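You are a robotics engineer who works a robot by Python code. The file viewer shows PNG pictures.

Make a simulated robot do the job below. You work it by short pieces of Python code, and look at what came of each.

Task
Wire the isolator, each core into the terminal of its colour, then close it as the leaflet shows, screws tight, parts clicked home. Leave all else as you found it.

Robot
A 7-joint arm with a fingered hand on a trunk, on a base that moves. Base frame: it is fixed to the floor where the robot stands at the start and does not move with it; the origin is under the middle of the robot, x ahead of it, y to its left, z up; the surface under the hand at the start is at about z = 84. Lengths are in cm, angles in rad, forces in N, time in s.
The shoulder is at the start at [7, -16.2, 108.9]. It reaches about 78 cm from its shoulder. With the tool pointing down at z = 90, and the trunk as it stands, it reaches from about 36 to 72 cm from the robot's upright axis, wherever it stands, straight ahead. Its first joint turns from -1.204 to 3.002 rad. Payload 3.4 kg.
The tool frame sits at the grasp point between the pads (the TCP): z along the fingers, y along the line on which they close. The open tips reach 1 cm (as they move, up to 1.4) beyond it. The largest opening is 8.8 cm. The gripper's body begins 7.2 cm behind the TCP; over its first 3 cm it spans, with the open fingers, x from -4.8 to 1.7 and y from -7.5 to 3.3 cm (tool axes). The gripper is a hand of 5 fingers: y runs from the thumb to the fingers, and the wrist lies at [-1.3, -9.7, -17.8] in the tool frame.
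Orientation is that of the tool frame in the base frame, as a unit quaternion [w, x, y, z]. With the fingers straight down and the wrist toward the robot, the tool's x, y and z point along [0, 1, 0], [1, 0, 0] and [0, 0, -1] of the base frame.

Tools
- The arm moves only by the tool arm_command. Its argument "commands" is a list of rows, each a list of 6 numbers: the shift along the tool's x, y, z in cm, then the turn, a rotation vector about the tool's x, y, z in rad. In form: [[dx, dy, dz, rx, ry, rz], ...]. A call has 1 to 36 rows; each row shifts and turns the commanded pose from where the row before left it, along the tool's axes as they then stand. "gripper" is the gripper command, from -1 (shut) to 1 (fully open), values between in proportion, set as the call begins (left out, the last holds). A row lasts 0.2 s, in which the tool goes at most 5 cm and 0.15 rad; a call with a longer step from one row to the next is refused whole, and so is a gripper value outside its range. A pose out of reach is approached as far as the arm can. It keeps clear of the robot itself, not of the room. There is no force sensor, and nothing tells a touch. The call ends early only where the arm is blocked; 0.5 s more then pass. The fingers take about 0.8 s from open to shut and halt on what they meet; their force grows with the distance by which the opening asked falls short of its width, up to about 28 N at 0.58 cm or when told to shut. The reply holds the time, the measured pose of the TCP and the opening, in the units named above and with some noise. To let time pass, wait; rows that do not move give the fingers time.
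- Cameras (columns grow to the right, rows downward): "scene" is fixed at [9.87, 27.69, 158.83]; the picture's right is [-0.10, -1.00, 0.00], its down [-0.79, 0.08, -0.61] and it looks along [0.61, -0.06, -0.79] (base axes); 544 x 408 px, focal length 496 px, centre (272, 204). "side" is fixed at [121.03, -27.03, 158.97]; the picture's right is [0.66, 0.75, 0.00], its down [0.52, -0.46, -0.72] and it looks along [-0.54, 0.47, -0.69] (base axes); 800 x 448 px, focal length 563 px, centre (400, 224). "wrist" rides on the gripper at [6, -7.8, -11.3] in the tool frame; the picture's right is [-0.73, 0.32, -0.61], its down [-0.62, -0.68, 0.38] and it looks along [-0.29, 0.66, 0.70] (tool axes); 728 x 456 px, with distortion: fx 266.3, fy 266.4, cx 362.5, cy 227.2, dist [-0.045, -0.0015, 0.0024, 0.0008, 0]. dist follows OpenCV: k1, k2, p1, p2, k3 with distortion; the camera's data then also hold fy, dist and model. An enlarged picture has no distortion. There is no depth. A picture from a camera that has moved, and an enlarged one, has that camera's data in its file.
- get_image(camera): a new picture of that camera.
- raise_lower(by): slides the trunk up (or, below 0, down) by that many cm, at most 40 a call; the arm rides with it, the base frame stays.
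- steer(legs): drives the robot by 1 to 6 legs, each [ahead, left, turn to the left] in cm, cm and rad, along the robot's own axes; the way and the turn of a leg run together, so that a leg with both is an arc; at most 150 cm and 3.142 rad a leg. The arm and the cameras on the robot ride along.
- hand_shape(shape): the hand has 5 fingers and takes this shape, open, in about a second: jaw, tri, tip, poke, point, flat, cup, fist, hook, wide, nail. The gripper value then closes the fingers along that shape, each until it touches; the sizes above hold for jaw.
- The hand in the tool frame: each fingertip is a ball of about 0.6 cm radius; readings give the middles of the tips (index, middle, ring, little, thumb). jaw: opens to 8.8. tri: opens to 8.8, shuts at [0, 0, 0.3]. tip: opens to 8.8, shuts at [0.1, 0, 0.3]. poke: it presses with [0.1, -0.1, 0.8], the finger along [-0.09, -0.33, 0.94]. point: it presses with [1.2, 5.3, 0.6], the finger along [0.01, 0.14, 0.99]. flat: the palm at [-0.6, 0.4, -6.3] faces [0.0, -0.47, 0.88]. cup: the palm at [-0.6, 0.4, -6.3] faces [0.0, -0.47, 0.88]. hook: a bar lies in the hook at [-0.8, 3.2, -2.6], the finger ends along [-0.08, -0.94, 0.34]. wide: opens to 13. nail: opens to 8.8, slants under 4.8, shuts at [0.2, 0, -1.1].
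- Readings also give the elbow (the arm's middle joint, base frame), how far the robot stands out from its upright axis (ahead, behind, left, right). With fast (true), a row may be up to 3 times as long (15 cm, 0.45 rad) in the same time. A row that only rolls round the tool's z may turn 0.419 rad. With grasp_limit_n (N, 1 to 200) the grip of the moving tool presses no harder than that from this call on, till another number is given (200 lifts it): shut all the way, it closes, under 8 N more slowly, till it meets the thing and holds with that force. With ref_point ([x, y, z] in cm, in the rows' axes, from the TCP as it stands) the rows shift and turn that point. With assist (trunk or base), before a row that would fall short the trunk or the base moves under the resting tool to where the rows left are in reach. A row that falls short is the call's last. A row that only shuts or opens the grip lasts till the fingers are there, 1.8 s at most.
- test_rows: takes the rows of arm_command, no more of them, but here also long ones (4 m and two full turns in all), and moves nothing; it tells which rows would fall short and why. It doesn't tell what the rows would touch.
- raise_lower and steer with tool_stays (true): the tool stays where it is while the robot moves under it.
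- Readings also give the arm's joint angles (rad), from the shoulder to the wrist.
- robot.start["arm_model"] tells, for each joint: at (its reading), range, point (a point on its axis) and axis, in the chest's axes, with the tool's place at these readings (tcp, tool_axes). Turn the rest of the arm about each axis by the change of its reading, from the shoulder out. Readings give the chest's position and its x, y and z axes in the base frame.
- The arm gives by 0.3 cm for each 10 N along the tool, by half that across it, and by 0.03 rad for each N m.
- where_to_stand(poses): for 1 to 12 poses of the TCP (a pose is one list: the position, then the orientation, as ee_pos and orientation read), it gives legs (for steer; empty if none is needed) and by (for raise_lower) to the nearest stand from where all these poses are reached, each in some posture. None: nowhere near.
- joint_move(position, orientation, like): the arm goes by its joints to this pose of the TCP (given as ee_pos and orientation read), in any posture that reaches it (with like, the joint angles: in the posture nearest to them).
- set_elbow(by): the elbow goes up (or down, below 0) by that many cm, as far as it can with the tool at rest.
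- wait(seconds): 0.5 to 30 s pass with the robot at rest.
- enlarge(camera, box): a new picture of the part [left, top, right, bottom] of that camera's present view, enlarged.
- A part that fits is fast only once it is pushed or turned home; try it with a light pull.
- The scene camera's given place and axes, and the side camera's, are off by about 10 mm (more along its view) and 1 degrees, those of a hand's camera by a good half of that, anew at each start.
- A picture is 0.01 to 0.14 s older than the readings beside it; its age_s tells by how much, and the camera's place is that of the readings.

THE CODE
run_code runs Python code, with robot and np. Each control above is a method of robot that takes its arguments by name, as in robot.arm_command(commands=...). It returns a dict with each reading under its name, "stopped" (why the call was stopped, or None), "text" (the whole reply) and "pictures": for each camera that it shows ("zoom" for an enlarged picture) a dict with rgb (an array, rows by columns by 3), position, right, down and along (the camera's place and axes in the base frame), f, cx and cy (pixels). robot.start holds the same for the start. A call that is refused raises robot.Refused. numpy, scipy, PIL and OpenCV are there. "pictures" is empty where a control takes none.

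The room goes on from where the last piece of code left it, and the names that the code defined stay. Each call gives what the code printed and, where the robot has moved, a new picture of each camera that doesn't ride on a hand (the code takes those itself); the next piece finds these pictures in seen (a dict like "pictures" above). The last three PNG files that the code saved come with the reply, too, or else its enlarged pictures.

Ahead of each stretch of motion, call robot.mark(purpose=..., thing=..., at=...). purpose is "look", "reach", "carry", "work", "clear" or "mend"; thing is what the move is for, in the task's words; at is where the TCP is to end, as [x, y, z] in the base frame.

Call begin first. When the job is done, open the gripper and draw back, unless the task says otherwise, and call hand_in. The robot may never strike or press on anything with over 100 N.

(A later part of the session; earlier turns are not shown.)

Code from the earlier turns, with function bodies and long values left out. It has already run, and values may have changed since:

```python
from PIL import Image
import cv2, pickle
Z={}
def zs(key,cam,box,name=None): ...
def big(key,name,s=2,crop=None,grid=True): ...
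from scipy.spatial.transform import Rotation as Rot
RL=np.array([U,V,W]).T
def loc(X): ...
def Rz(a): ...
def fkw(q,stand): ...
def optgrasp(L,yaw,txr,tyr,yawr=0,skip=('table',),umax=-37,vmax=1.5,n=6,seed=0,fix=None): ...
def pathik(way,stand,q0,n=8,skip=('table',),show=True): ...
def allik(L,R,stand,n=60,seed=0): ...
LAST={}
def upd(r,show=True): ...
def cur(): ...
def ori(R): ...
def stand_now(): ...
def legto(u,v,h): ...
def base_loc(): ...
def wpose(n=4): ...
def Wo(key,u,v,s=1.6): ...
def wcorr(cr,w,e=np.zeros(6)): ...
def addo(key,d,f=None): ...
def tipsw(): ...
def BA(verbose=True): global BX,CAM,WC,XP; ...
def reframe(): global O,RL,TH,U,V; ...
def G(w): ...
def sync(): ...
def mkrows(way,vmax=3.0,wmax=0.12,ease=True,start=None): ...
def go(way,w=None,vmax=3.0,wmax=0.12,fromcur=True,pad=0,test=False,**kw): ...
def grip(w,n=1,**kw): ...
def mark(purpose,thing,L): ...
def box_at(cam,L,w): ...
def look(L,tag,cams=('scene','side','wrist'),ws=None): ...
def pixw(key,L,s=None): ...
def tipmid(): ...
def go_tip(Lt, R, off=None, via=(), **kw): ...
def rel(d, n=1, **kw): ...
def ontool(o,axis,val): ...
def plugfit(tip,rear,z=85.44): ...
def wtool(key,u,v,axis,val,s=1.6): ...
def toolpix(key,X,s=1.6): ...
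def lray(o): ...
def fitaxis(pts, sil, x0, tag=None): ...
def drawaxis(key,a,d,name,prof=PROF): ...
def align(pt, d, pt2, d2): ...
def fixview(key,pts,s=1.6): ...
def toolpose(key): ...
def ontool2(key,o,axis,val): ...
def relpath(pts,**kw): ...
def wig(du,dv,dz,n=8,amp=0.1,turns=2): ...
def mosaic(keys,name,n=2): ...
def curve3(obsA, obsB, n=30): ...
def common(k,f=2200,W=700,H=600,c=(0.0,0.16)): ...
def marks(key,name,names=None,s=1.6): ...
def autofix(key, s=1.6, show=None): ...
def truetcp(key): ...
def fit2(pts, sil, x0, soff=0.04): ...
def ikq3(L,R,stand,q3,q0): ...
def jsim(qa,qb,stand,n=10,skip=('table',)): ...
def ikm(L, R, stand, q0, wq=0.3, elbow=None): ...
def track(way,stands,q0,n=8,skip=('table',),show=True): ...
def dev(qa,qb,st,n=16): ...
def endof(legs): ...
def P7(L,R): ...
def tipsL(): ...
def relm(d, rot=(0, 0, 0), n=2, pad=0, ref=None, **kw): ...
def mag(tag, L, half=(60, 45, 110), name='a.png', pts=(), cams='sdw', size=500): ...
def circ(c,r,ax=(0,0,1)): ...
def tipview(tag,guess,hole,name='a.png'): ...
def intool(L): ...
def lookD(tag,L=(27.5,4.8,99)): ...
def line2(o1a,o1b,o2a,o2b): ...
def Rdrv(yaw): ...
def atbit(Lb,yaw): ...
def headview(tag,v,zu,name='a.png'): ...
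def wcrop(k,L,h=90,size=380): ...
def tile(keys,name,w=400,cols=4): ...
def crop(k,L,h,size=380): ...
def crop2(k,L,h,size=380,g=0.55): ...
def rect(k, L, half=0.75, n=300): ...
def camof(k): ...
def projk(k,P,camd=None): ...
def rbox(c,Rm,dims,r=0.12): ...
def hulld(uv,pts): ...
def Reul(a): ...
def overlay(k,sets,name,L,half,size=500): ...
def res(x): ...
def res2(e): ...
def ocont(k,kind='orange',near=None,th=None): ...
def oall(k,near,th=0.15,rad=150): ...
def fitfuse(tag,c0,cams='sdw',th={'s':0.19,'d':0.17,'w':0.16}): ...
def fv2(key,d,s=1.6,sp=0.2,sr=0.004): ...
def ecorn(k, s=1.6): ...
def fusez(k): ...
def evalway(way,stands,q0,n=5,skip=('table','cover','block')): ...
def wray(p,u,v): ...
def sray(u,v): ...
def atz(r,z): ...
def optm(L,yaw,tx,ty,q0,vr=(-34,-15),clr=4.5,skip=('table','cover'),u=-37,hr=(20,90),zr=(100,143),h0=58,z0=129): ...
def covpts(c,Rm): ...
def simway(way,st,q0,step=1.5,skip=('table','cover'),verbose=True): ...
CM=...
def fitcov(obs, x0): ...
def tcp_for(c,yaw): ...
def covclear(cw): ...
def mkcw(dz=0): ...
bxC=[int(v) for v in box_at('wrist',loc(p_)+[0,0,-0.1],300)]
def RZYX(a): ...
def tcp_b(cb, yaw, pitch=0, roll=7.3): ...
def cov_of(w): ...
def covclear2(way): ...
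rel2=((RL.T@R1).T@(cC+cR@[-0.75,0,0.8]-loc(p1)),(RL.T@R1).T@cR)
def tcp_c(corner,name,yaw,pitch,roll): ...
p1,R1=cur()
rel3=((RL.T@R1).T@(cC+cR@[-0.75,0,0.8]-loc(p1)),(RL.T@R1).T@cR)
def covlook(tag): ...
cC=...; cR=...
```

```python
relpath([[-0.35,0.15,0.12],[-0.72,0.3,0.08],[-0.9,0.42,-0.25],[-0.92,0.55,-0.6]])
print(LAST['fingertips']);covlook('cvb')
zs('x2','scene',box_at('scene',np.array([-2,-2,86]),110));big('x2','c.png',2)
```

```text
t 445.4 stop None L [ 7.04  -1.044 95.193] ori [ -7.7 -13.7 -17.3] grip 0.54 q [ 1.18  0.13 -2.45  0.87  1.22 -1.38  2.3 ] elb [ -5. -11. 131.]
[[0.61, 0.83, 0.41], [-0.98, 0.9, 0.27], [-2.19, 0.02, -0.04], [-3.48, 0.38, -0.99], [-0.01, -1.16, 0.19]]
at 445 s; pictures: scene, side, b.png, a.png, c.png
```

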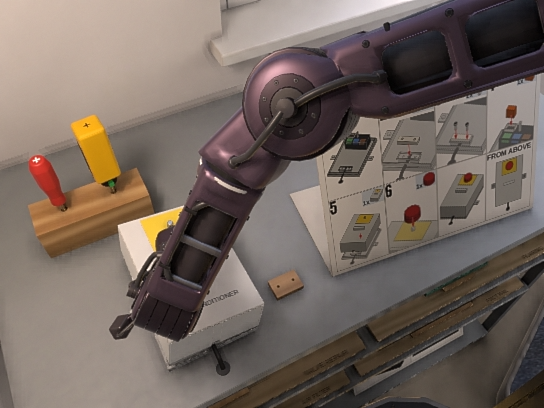

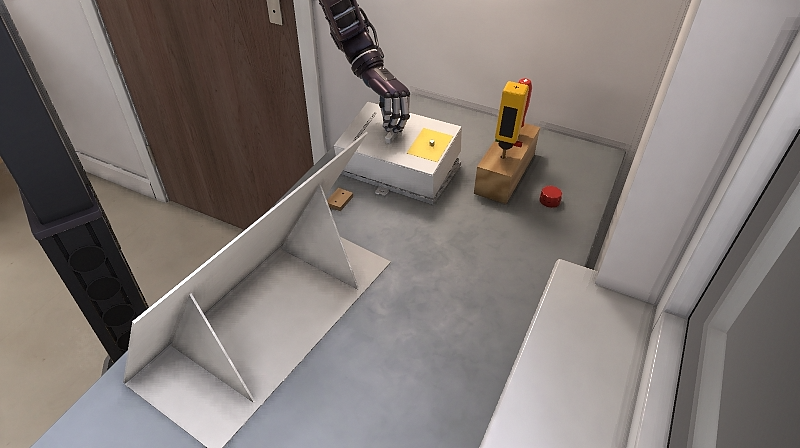

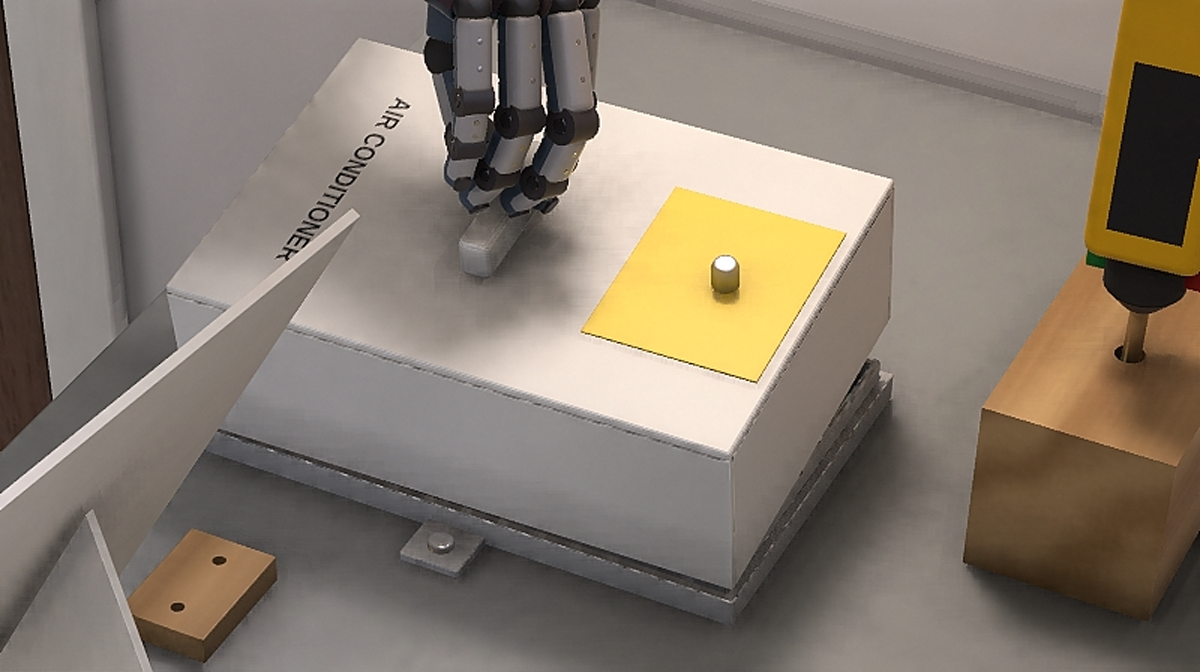

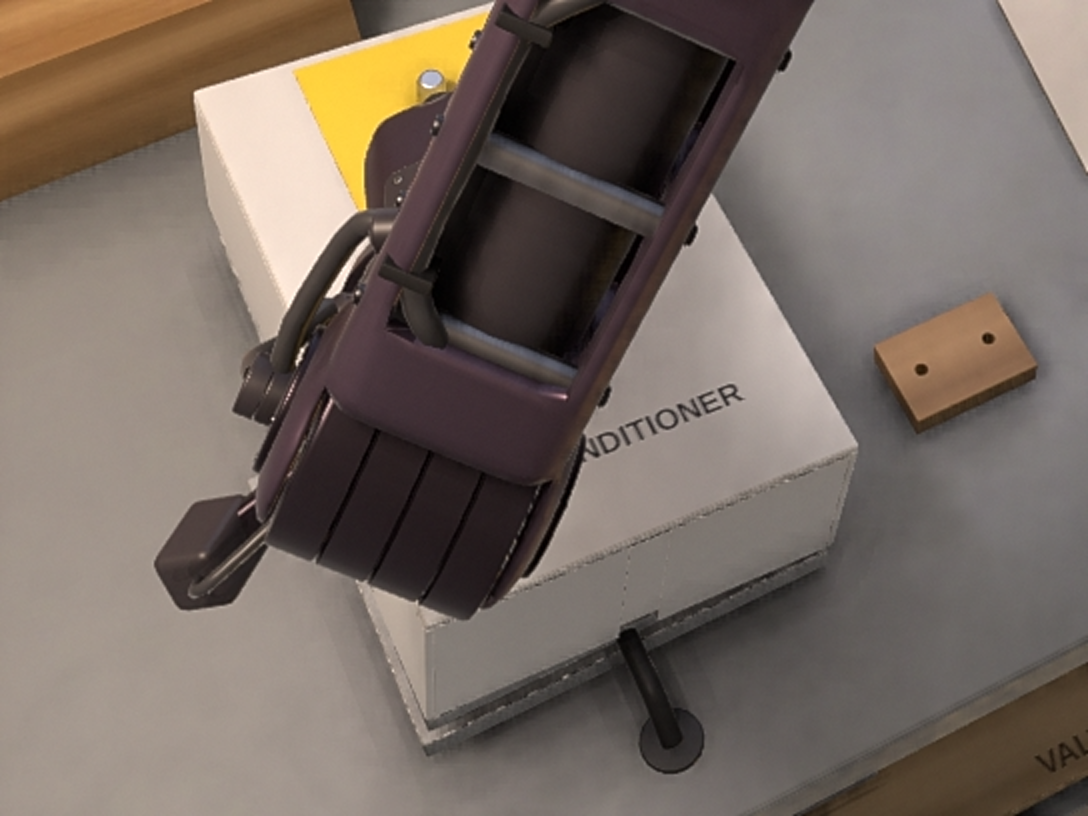

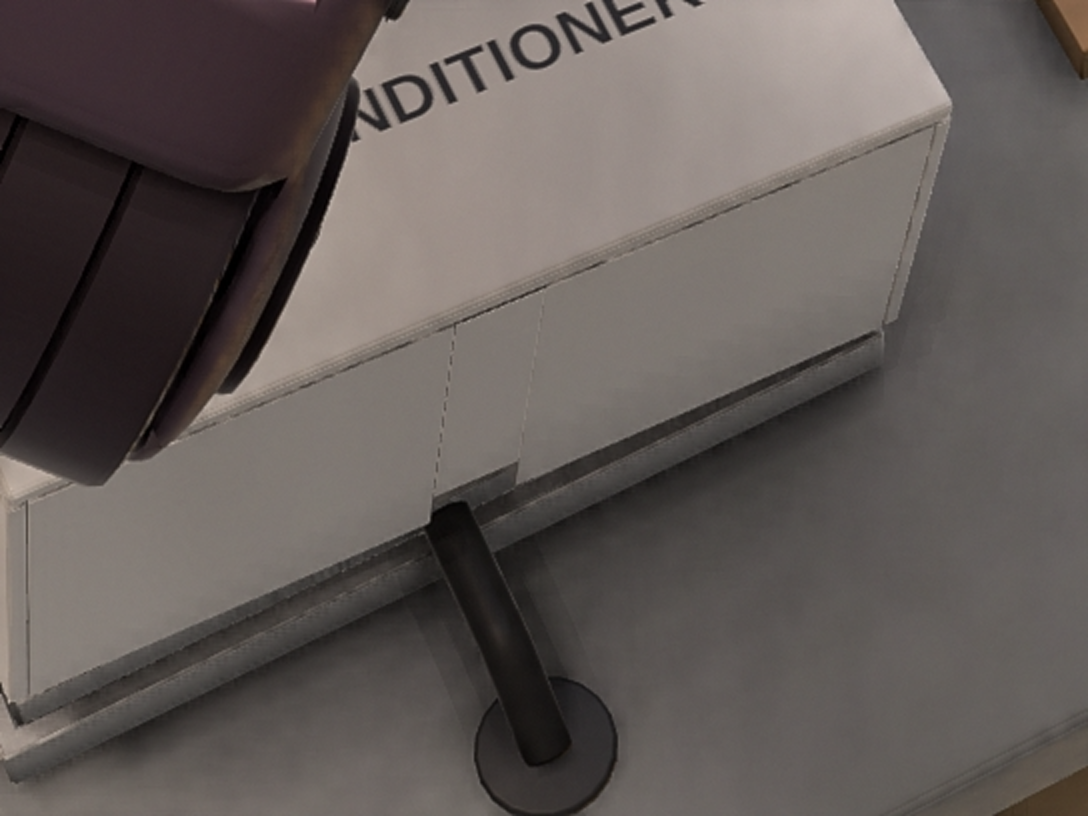

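```python
cC,cR=fitcov([('cvb_s','c4',193,92),('cvb_s','y4',293,71),('cvb_s','c3',427,625),('cvb_s','c2',858,446),('cvb_s','b2',831,544),('cvb_s','b3',426,723),('cvb_s','stud',431,78),
 ('cvb_d','c1',733,455),('cvb_d','c2',166,290),('cvb_d','c3',360,39),('cvb_d','c4',894,181),('cvb_d','b1',733,591),('cvb_d','b4',889,317),('cvb_d','y1',757,381),('cvb_d','y2',582,331),('cvb_d','y3',676,187),('cvb_d','y4',847,234),('cvb_d','stud',726,264),
 ('x2','b2',897,319),('x2','c2',951,105)],[8,-2,95,0,0,13])
for n in ('b1','b2','b3','b4'): print(n,(cR@CM[n]+cC).round(2))
print(((tipsL()+[0,-0.1,0.0]-cC)@cR).round(2))
```

```text
cover centre [ 7.83 -1.12 93.54] yaw 1.0 pitch(front down) -0.2 roll(left up) 8.2 res 3.4
b1 [18.81 -7.19 85.8 ]
b2 [-2.88 -7.57 85.73]
b3 [-3.14  6.9  87.82]
b4 [18.55  7.27 87.89]
[[ 0.21  0.49  1.24]
 [-0.08 -0.86  2.04]
 [-1.24 -1.69  2.6 ]
 [-1.34 -2.43  4.06]
 [-1.87  0.27  1.19]]
at 445 s; pictures: none, as the robot has not moved
```

```python
relm([0.1,0.75,-0.35],rot=(0,0,-1.2),n=2) if False else None
p,R=cur();pts=np.array([[0.03,0.45,-0.15],[0.07,0.9,-0.42],[0.1,1.28,-0.75],[0.12,1.42,-1.05]]);yw=np.radians([-0.5,-1.0,-1.2,-1.2])
rows=[];pp_,RR_=p,R
for d,a in zip(pts,yw):
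    p1=p+RL@d;R1=Rz(a)@R;rows.append([float(x) for x in np.r_[RR_.T@(p1-pp_),Rot.from_matrix(RR_.T@R1).as_rotvec()]]);pp_,RR_=p1,R1
print(robot.test_rows(commands=rows)['text'][:60]);upd(robot.arm_command(commands=rows))
print(LAST['fingertips']);covlook('cvc')
zs('x2','scene',box_at('scene',np.array([-2,0,86]),130));big('x2','c.png',2)
```

```text
every row is in reach
fingertips at the last pose, as now be
t 446.7 stop None L [ 7.094  0.306 94.233] ori [ -8.7 -13.8 -17. ] grip 0.52 q [ 1.07  0.07 -2.34  0.61  1.16 -1.38  2.17] elb [ -7. -11. 128.]
[[0.48, 0.74, 0.43], [-0.89, 0.93, 0.21], [-2.19, 0.02, -0.04], [-3.48, 0.38, -0.99], [0.0, -1.14, 0.32]]
at 447 s; pictures: scene, side, b.png, a.png, c.png
```

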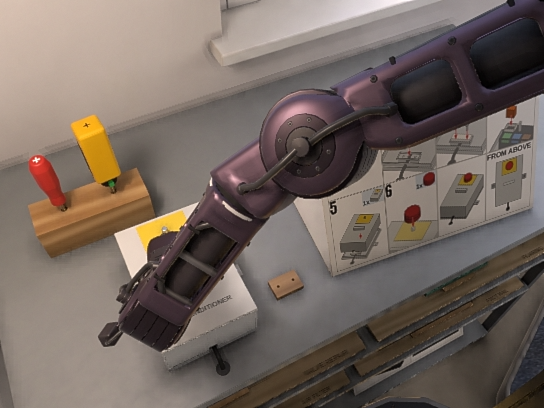

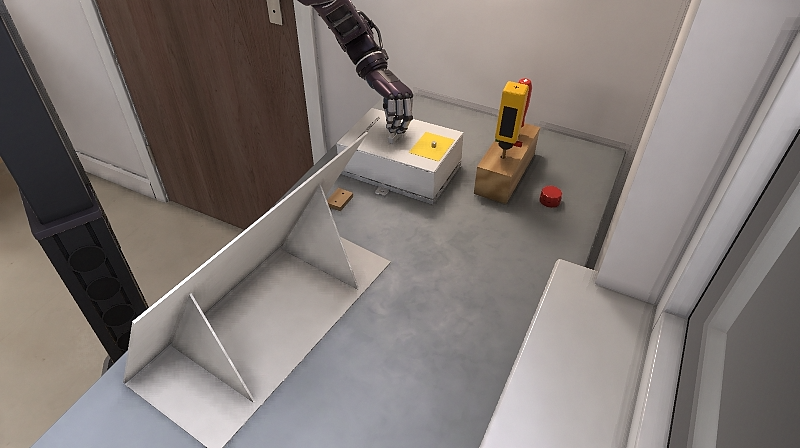

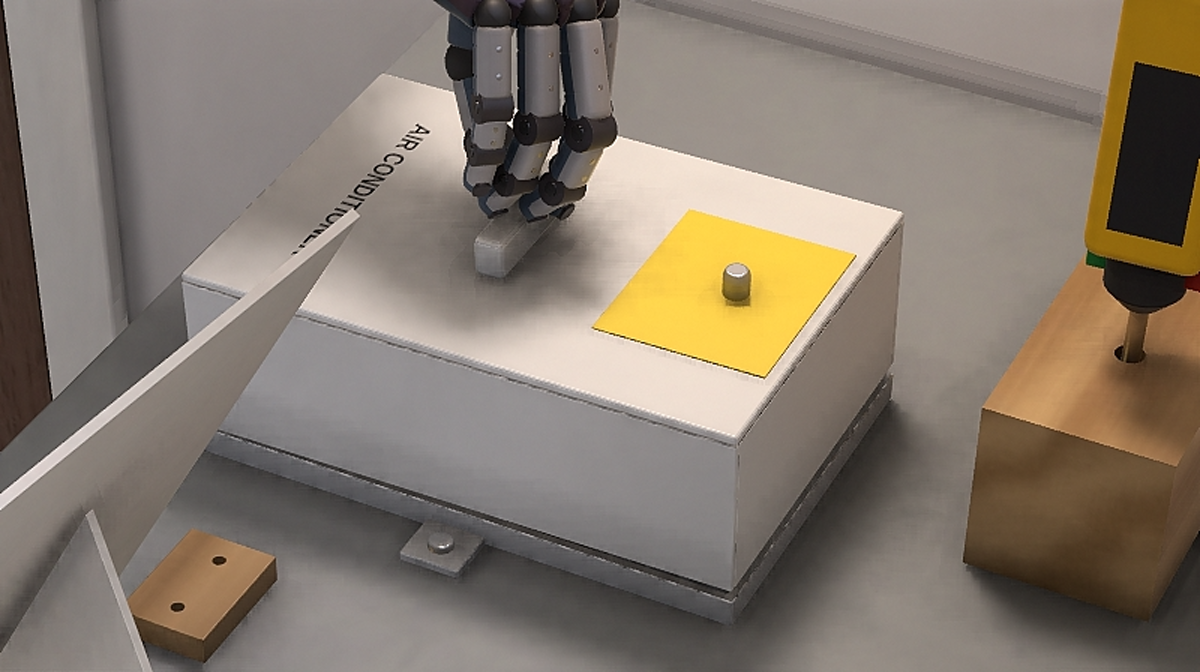

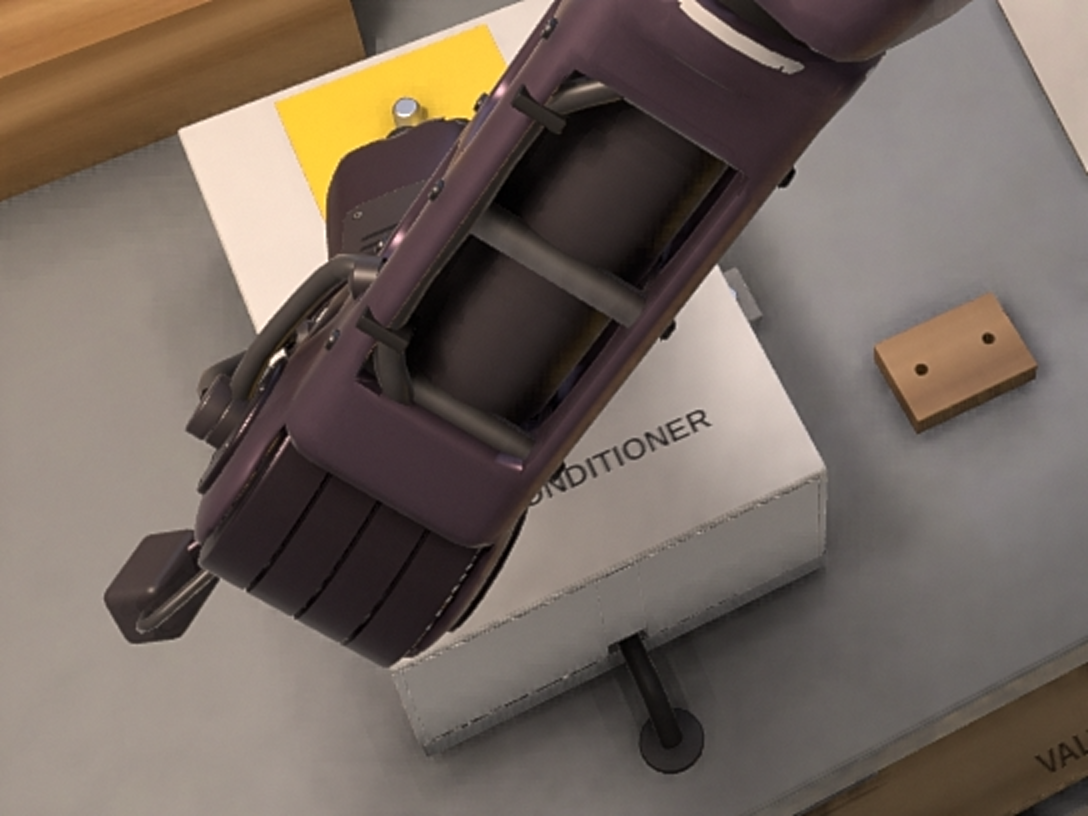

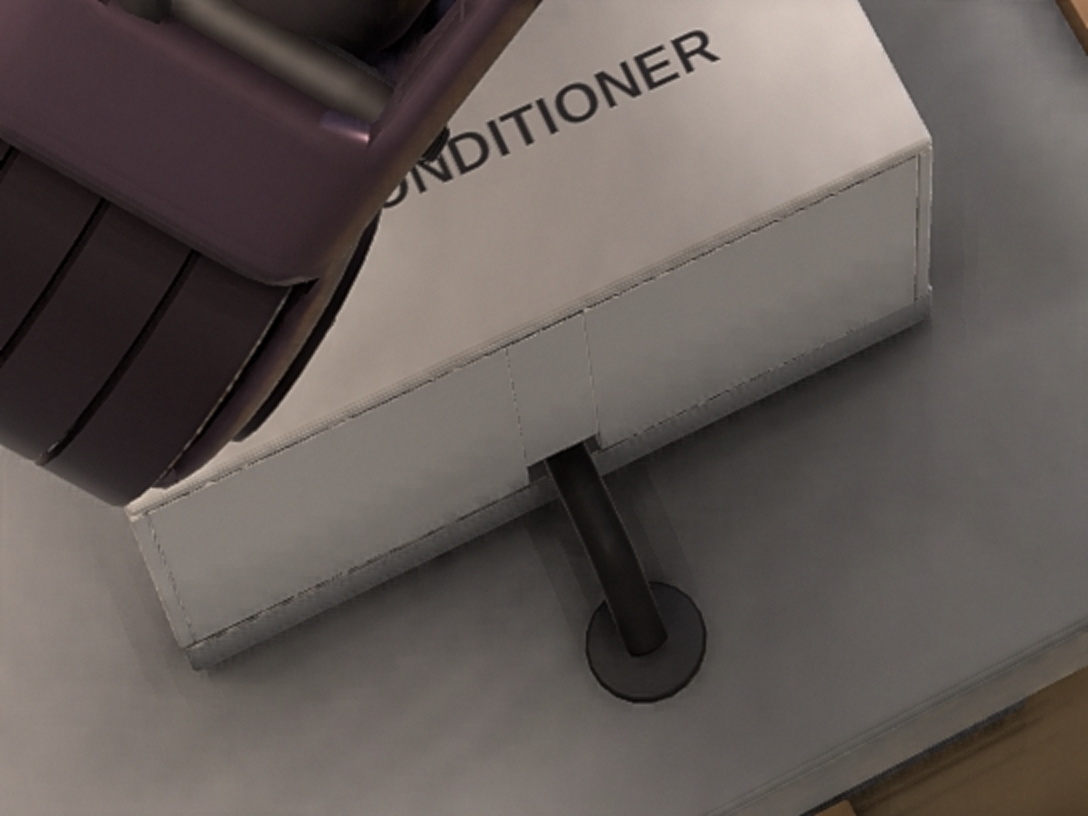

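```python
cC,cR=fitcov([('cvc_s','c4',178,132),('cvc_s','y4',275,103),('cvc_s','y1',485,25),('cvc_s','c2',827,466),('cvc_s','stud',406,106),
 ('cvc_d','c1',738,441),('cvc_d','c2',181,275),('cvc_d','c3',384,74),('cvc_d','c4',904,213),('cvc_d','b1',735,593),('cvc_d','y1',765,377),('cvc_d','y2',593,328),('cvc_d','y3',689,210),('cvc_d','y4',856,255),('cvc_d','stud',737,270),
 ('x2','b2',927,293),('x2','c2',932,140),('x2','c3',124,511),('x2','b3',186,650)],[8,0,93,0,0,0])
for n in ('b1','b2','b3','b4'): print(n,(cR@CM[n]+cC).round(2))
print(((tipsL()+[0,-0.1,0.0]-cC)@cR).round(2))
p,R=cur()
for dz in (1.0,2.0,2.6):
    print(dz,robot.test_rows(commands=[[float(x) for x in R.T@np.array([0,0,-dz/4])]+[0.,0.,0.]]*4)['text'][:200])
```

```text
cover centre [ 7.84 -0.03 92.43] yaw -0.1 pitch(front down) -1.0 roll(left up) 0.6 res 8.1
b1 [18.8  -7.29 85.75]
b2 [-2.9  -7.26 85.38]
b3 [-2.88  7.36 85.52]
b4 [18.81  7.33 85.89]
[[ 0.17  0.45  1.43]
 [ 0.03 -0.78  2.09]
 [-1.16 -1.78  2.5 ]
 [-1.24 -2.72  3.85]
 [-1.76  0.31  1.26]]
1.0 every row is in reach
fingertips at the last pose, as now bent (base frame): [[49.4, 36.5, 92.7], [49.7, 35.2, 93.4], [49.1, 33.9, 93.7], [49.3, 32.9, 95.1], [47.6, 35.6, 92.5]]
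2.0 every row is in reach
fingertips at the last pose, as now bent (base frame): [[49.4, 36.5, 91.8], [49.7, 35.2, 92.4], [49.1, 33.9, 92.7], [49.3, 32.9, 94.1], [47.6, 35.6, 91.5]]
2.6 would fall short: row 4 (row 4: the arm is stretched; short by 0.6 cm and 0.0 rad; the last pose is in reach with the trunk moved by -10.0 cm; with assist the robot looks for a place from which the ro
at 447 s; pictures: scene, side
```

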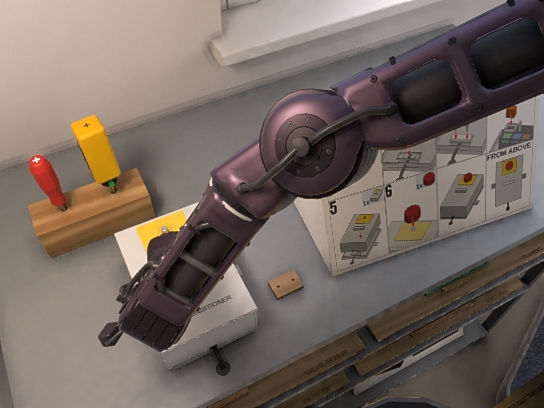

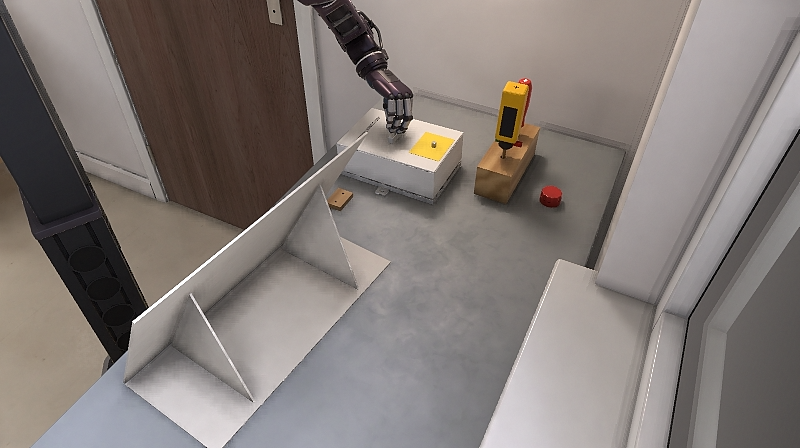

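```python
mark('work','cover',loc(cur()[0])-[0,0,0.9])
relpath([[0.05,0,-0.3],[0.1,-0.03,-0.65],[0.12,-0.05,-1.0]])
print(LAST['fingertips']);covlook('cvd')
zs('x2','scene',box_at('scene',np.array([-2,0,86]),130));big('x2','c.png',2)
```

```text
t 447.9 stop None L [ 7.214  0.386 93.683] ori [ -8.9 -14.2 -17. ] grip 0.53 q [ 1.02  0.03 -2.33  0.49  1.16 -1.35  2.11] elb [ -8. -12. 127.]
[[0.48, 0.74, 0.43], [-0.93, 1.0, 0.27], [-2.19, 0.02, -0.04], [-3.48, 0.38, -0.99], [-0.16, -1.08, 0.33]]
at 448 s; pictures: scene, side, b.png, a.png, c.png
```

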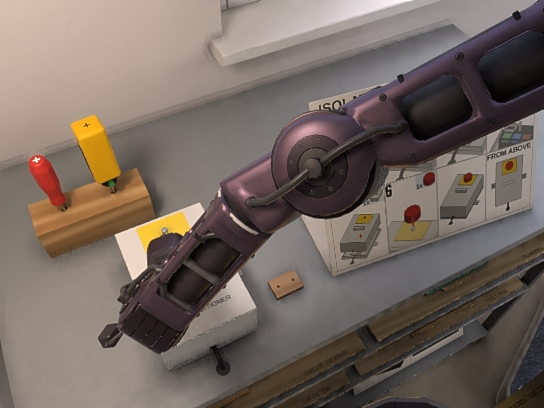

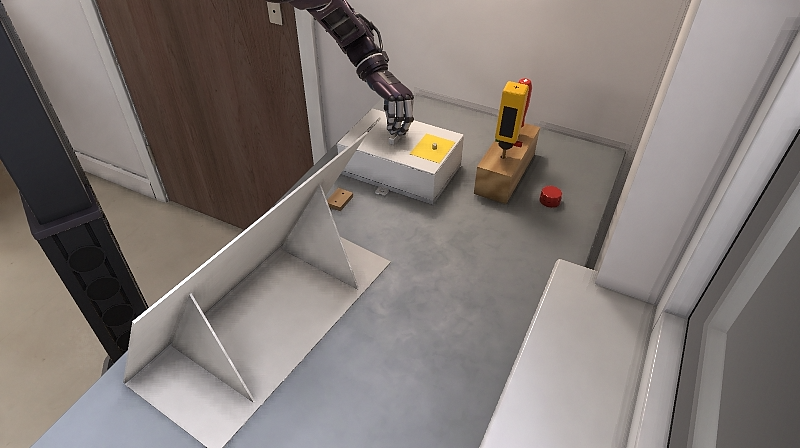

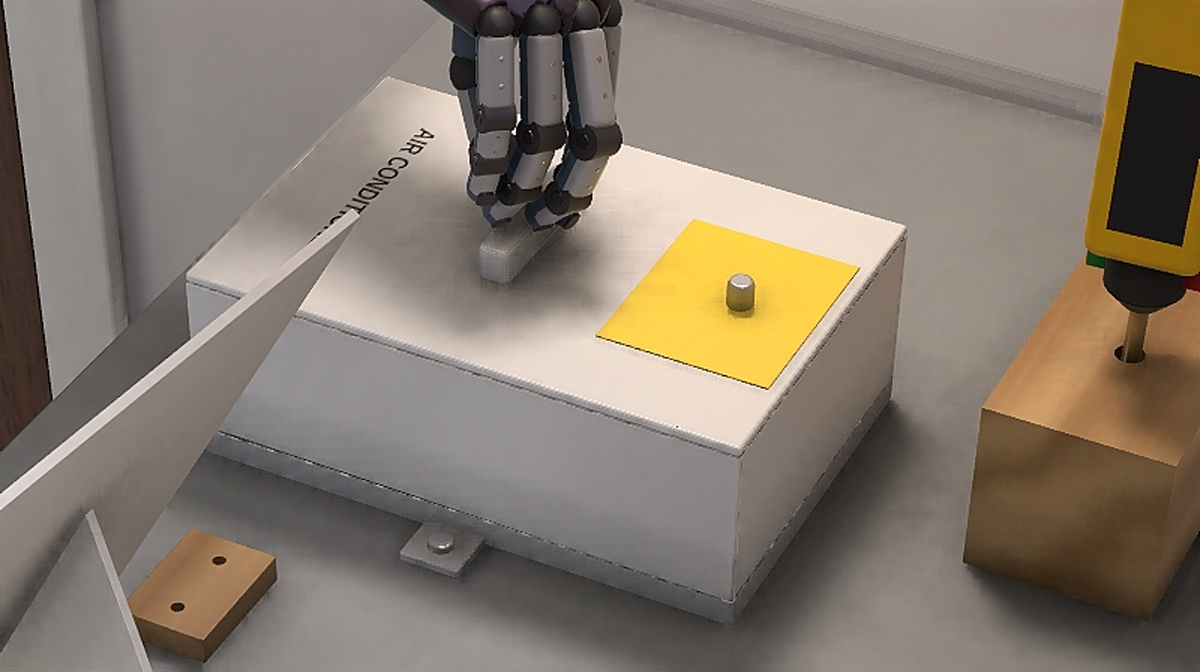

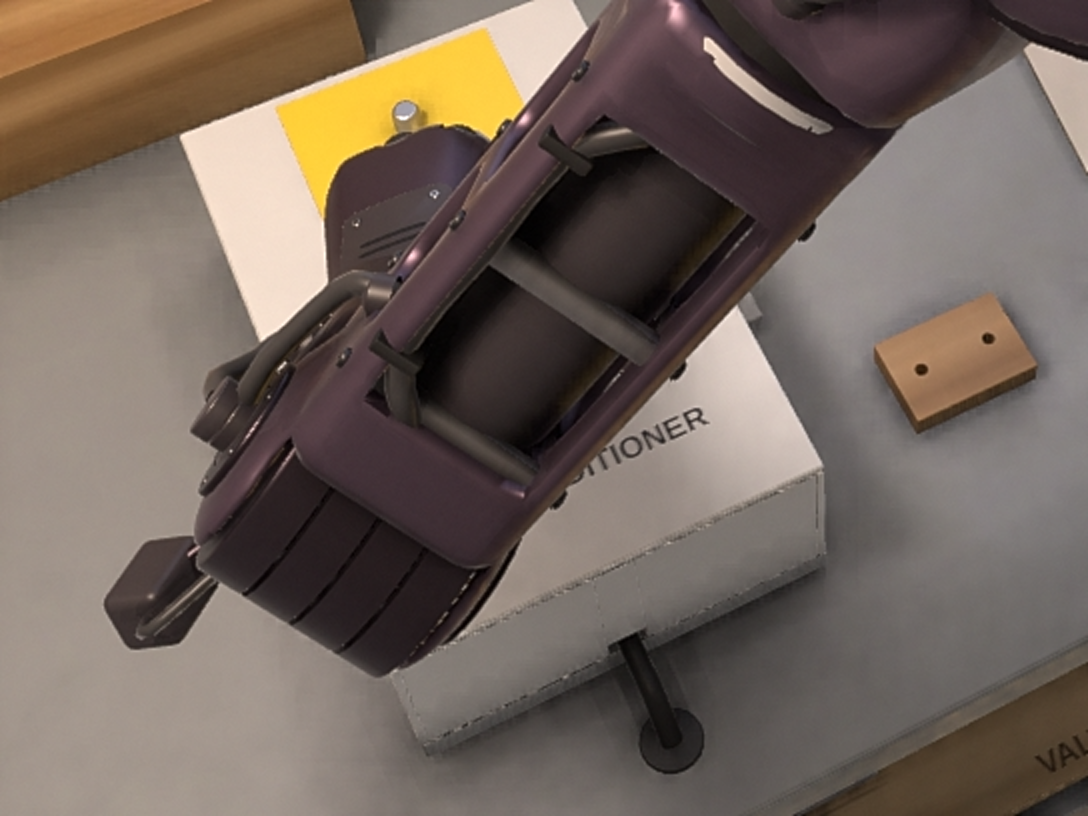

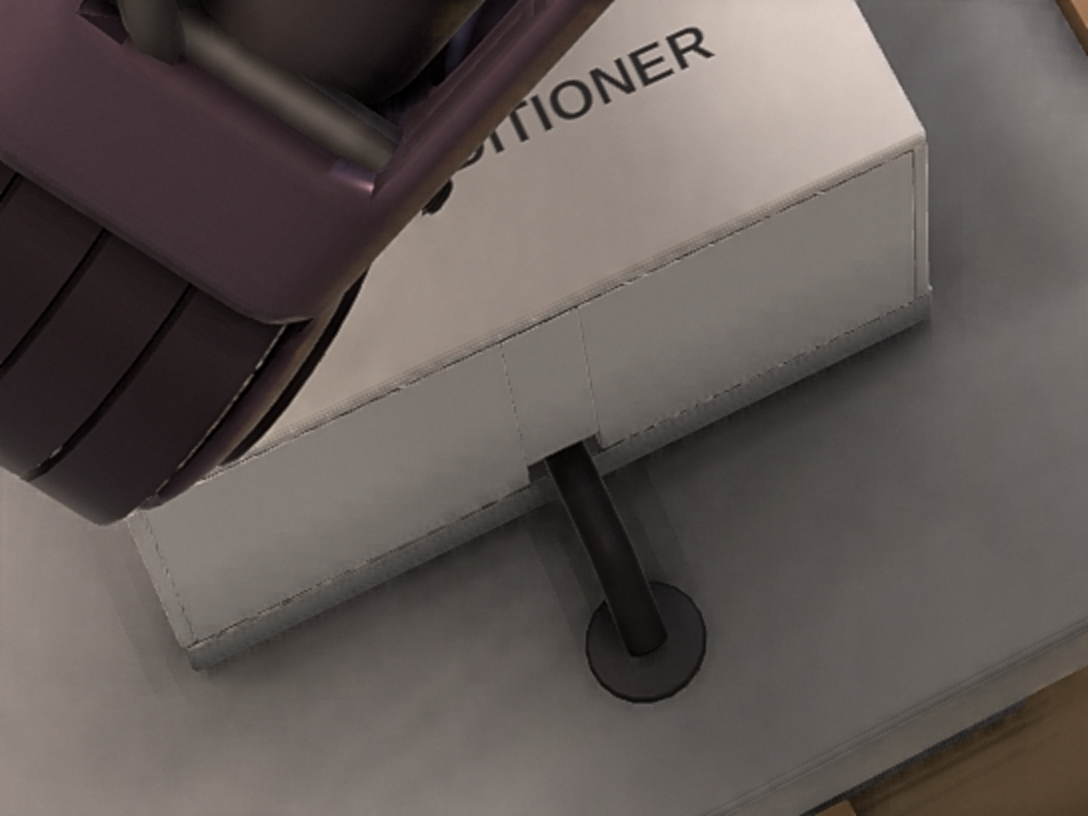

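```python
relpath([[0,0,0.5],[0,0,0.9],[0,0,1.25]],grasp_limit_n=6)
print(LAST['fingertips']);covlook('cve')
a=np.asarray(Z['cvd_d']['rgb']).astype(float).mean(2);b=np.asarray(Z['cve_d']['rgb']).astype(float).mean(2)
Image.fromarray(cv2.resize(np.clip(np.dstack([a,b,b])*1.2,0,255).astype(np.uint8),None,fx=1.5,fy=1.5)).save('c.png')
for nm,(x0,y0,x1,y1) in {'yellow':(385,130,590,270),'rear':(110,165,160,215),'front':(470,280,520,425)}.items():
    print(nm,cv2.phaseCorrelate(a[y0:y1,x0:x1],b[y0:y1,x0:x1],cv2.createHanningWindow((x1-x0,y1-y0),cv2.CV_64F)))
```

```text
t 449.0 stop None L [ 7.283  0.423 94.583] ori [ -8.6 -13.9 -16.8] grip 0.38 q [ 1.08  0.08 -2.33  0.65  1.15 -1.39  2.18] elb [ -7. -12. 129.]
[[0.55, 0.33, 0.25], [-0.92, 0.84, 0.25], [-2.19, 0.02, -0.04], [-3.48, 0.38, -0.99], [0.08, -0.59, 0.05]]
yellow ((0.06535062610404907, 0.010239479181279876), 0.9763877772898895)
rear ((-0.05855308843409546, -0.04649931211339009), 0.9777135571189296)
front ((0.015489597515454534, -0.00848558466006466), 0.9877697118531881)
at 449 s; pictures: scene, side, b.png, a.png, c.png
```

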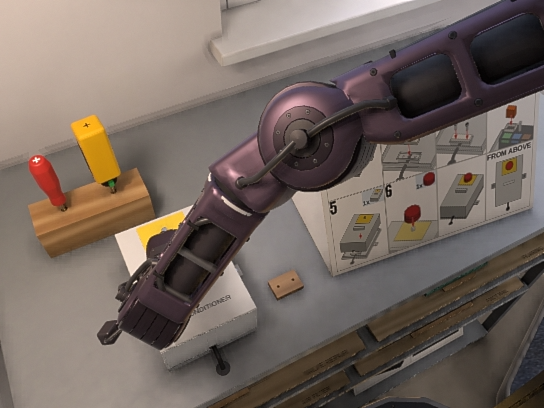

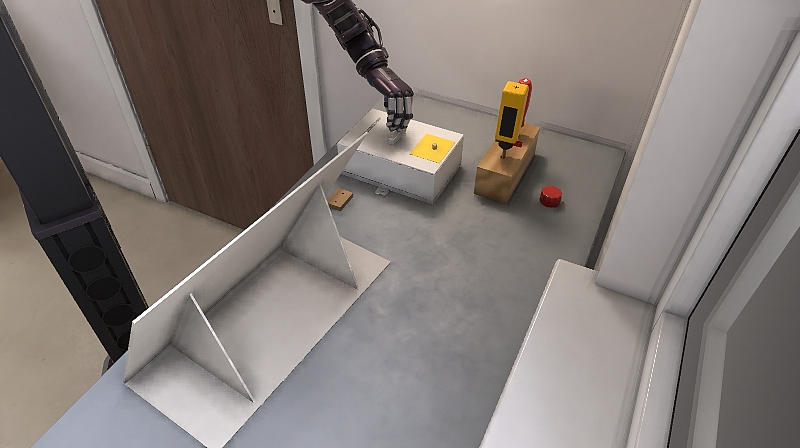

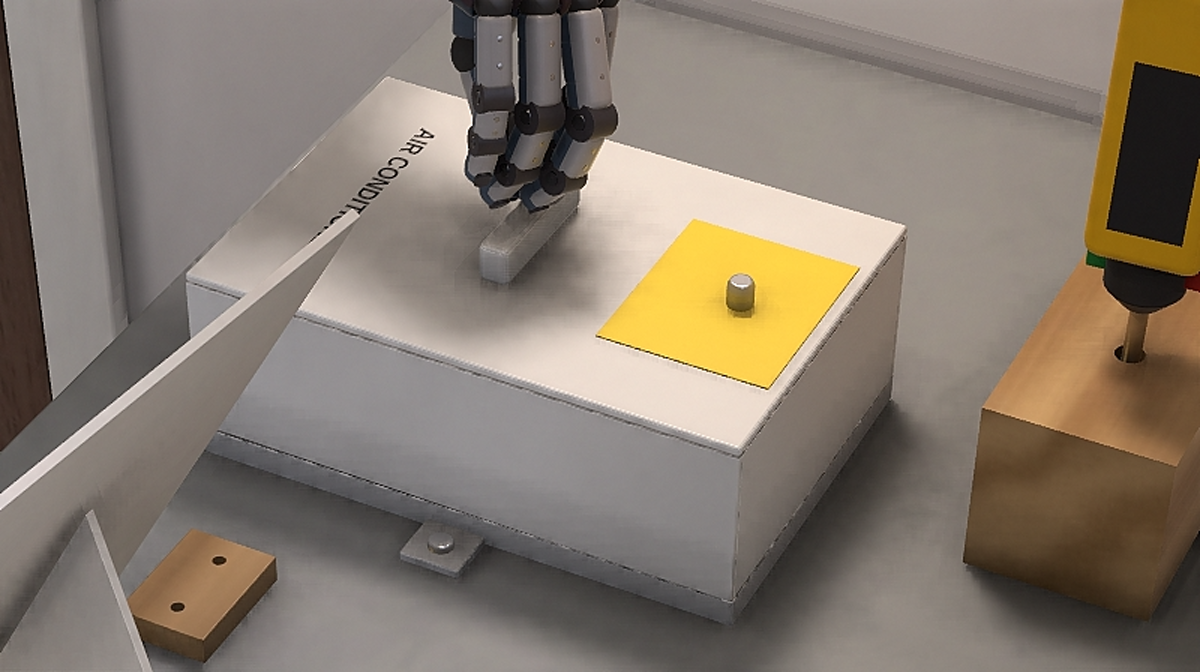

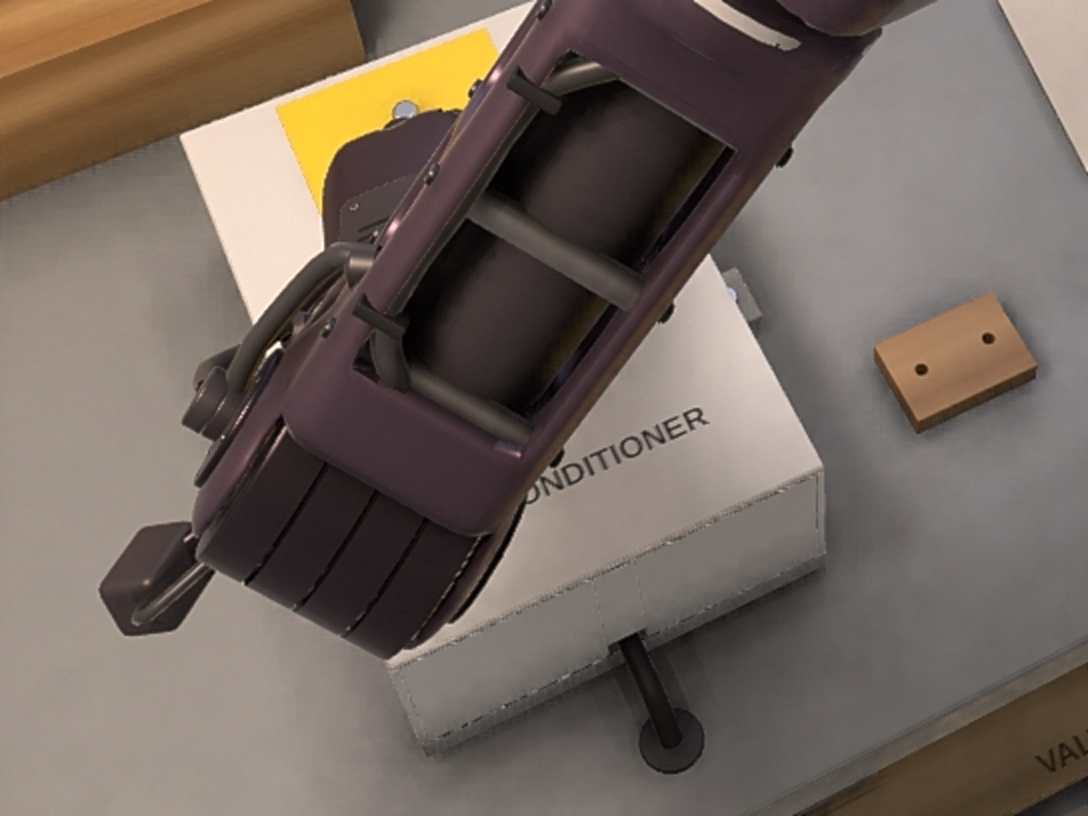

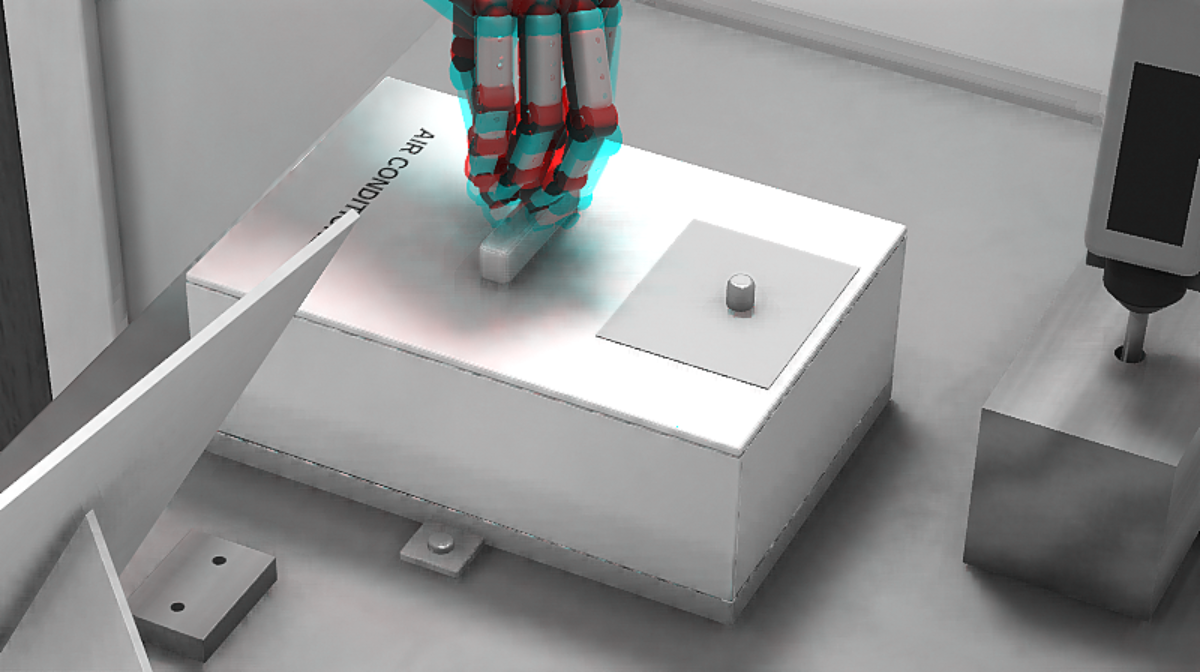

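```python
relpath([[0,0,0.0],[0,-0.05,-0.35],[0,-0.1,-0.8],[0,-0.1,-1.1]],gripper=G(2.4))
grip(0.5,n=1,grasp_limit_n=8)
z0=loc(cur()[0])[2];print(LAST['fingertips']);zs('cvf_d','side',[305,95,515,213]);zs('cw4','wrist',bxC)
relpath([[0,0,0.25],[0,0,0.5]])
print('rose',loc(cur()[0])[2]-z0,LAST['fingertips']);zs('cvg_d','side',[305,95,515,213]);zs('cw5','wrist',bxC)
a=np.asarray(Z['cvf_d']['rgb']).astype(float).mean(2);b=np.asarray(Z['cvg_d']['rgb']).astype(float).mean(2)
Image.fromarray(cv2.resize(np.clip(np.dstack([a,b,b])*1.2,0,255).astype(np.uint8),None,fx=1.5,fy=1.5)).save('b.png')
for nm,(x0,y0,x1,y1) in {'yellow':(385,130,590,270),'rear':(110,165,160,215),'front':(470,280,520,425),'hand':(300,0,420,100)}.items():
    print(nm,cv2.phaseCorrelate(a[y0:y1,x0:x1],b[y0:y1,x0:x1],cv2.createHanningWindow((x1-x0,y1-y0),cv2.CV_64F)))
big('cw5','c.png',1.6)
```

```text
t 451.0 stop None L [ 7.205  0.206 93.463] ori [ -8.7 -13.6 -17.2] grip 2.53 q [ 1.02  0.04 -2.32  0.52  1.15 -1.36  2.12] elb [ -8. -12. 127.]
t 451.9 stop None L [ 7.259  0.206 93.483] ori [ -8.6 -13.6 -17.4] grip 1.15 q [ 1.02  0.04 -2.32  0.52  1.15 -1.36  2.12] elb [ -8. -12. 127.]
tips [[8.28, 0.41, 93.21], [6.18, 0.34, 92.97]] [0.49, 0.89, 0.37] [0.04, -1.18, 0.24]
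[[0.49, 0.89, 0.37], [-0.9, 1.33, 0.33], [-2.27, 1.03, 0.17], [-3.57, 0.87, -1.03], [0.04, -1.18, 0.24]]
t 452.7 stop None L [ 7.306  0.295 93.463] ori [ -8.6 -13.5 -17.3] grip 0.88 q [ 1.04  0.06 -2.32  0.57  1.15 -1.37  2.14] elb [ -8. -12. 127.]
rose -0.020000000000010232 [[0.49, 0.89, 0.37], [-0.85, 1.18, 0.37], [-2.37, 0.66, 0.0], [-3.63, 0.64, -1.04], [-0.02, -1.09, 0.21]]
yellow ((-0.008596563289728465, 0.009210176180246776), 0.9879907937161893)
rear ((0.087415441500724, -0.013178783070902256), 0.9864455229138033)
front ((0.00518818268379917, -0.06529074250568101), 0.8108503038506784)
hand ((-1.0878444597334251, -1.8774844964518778), 0.9469579078182587)
at 453 s; pictures: scene, side, b.png, c.png
```

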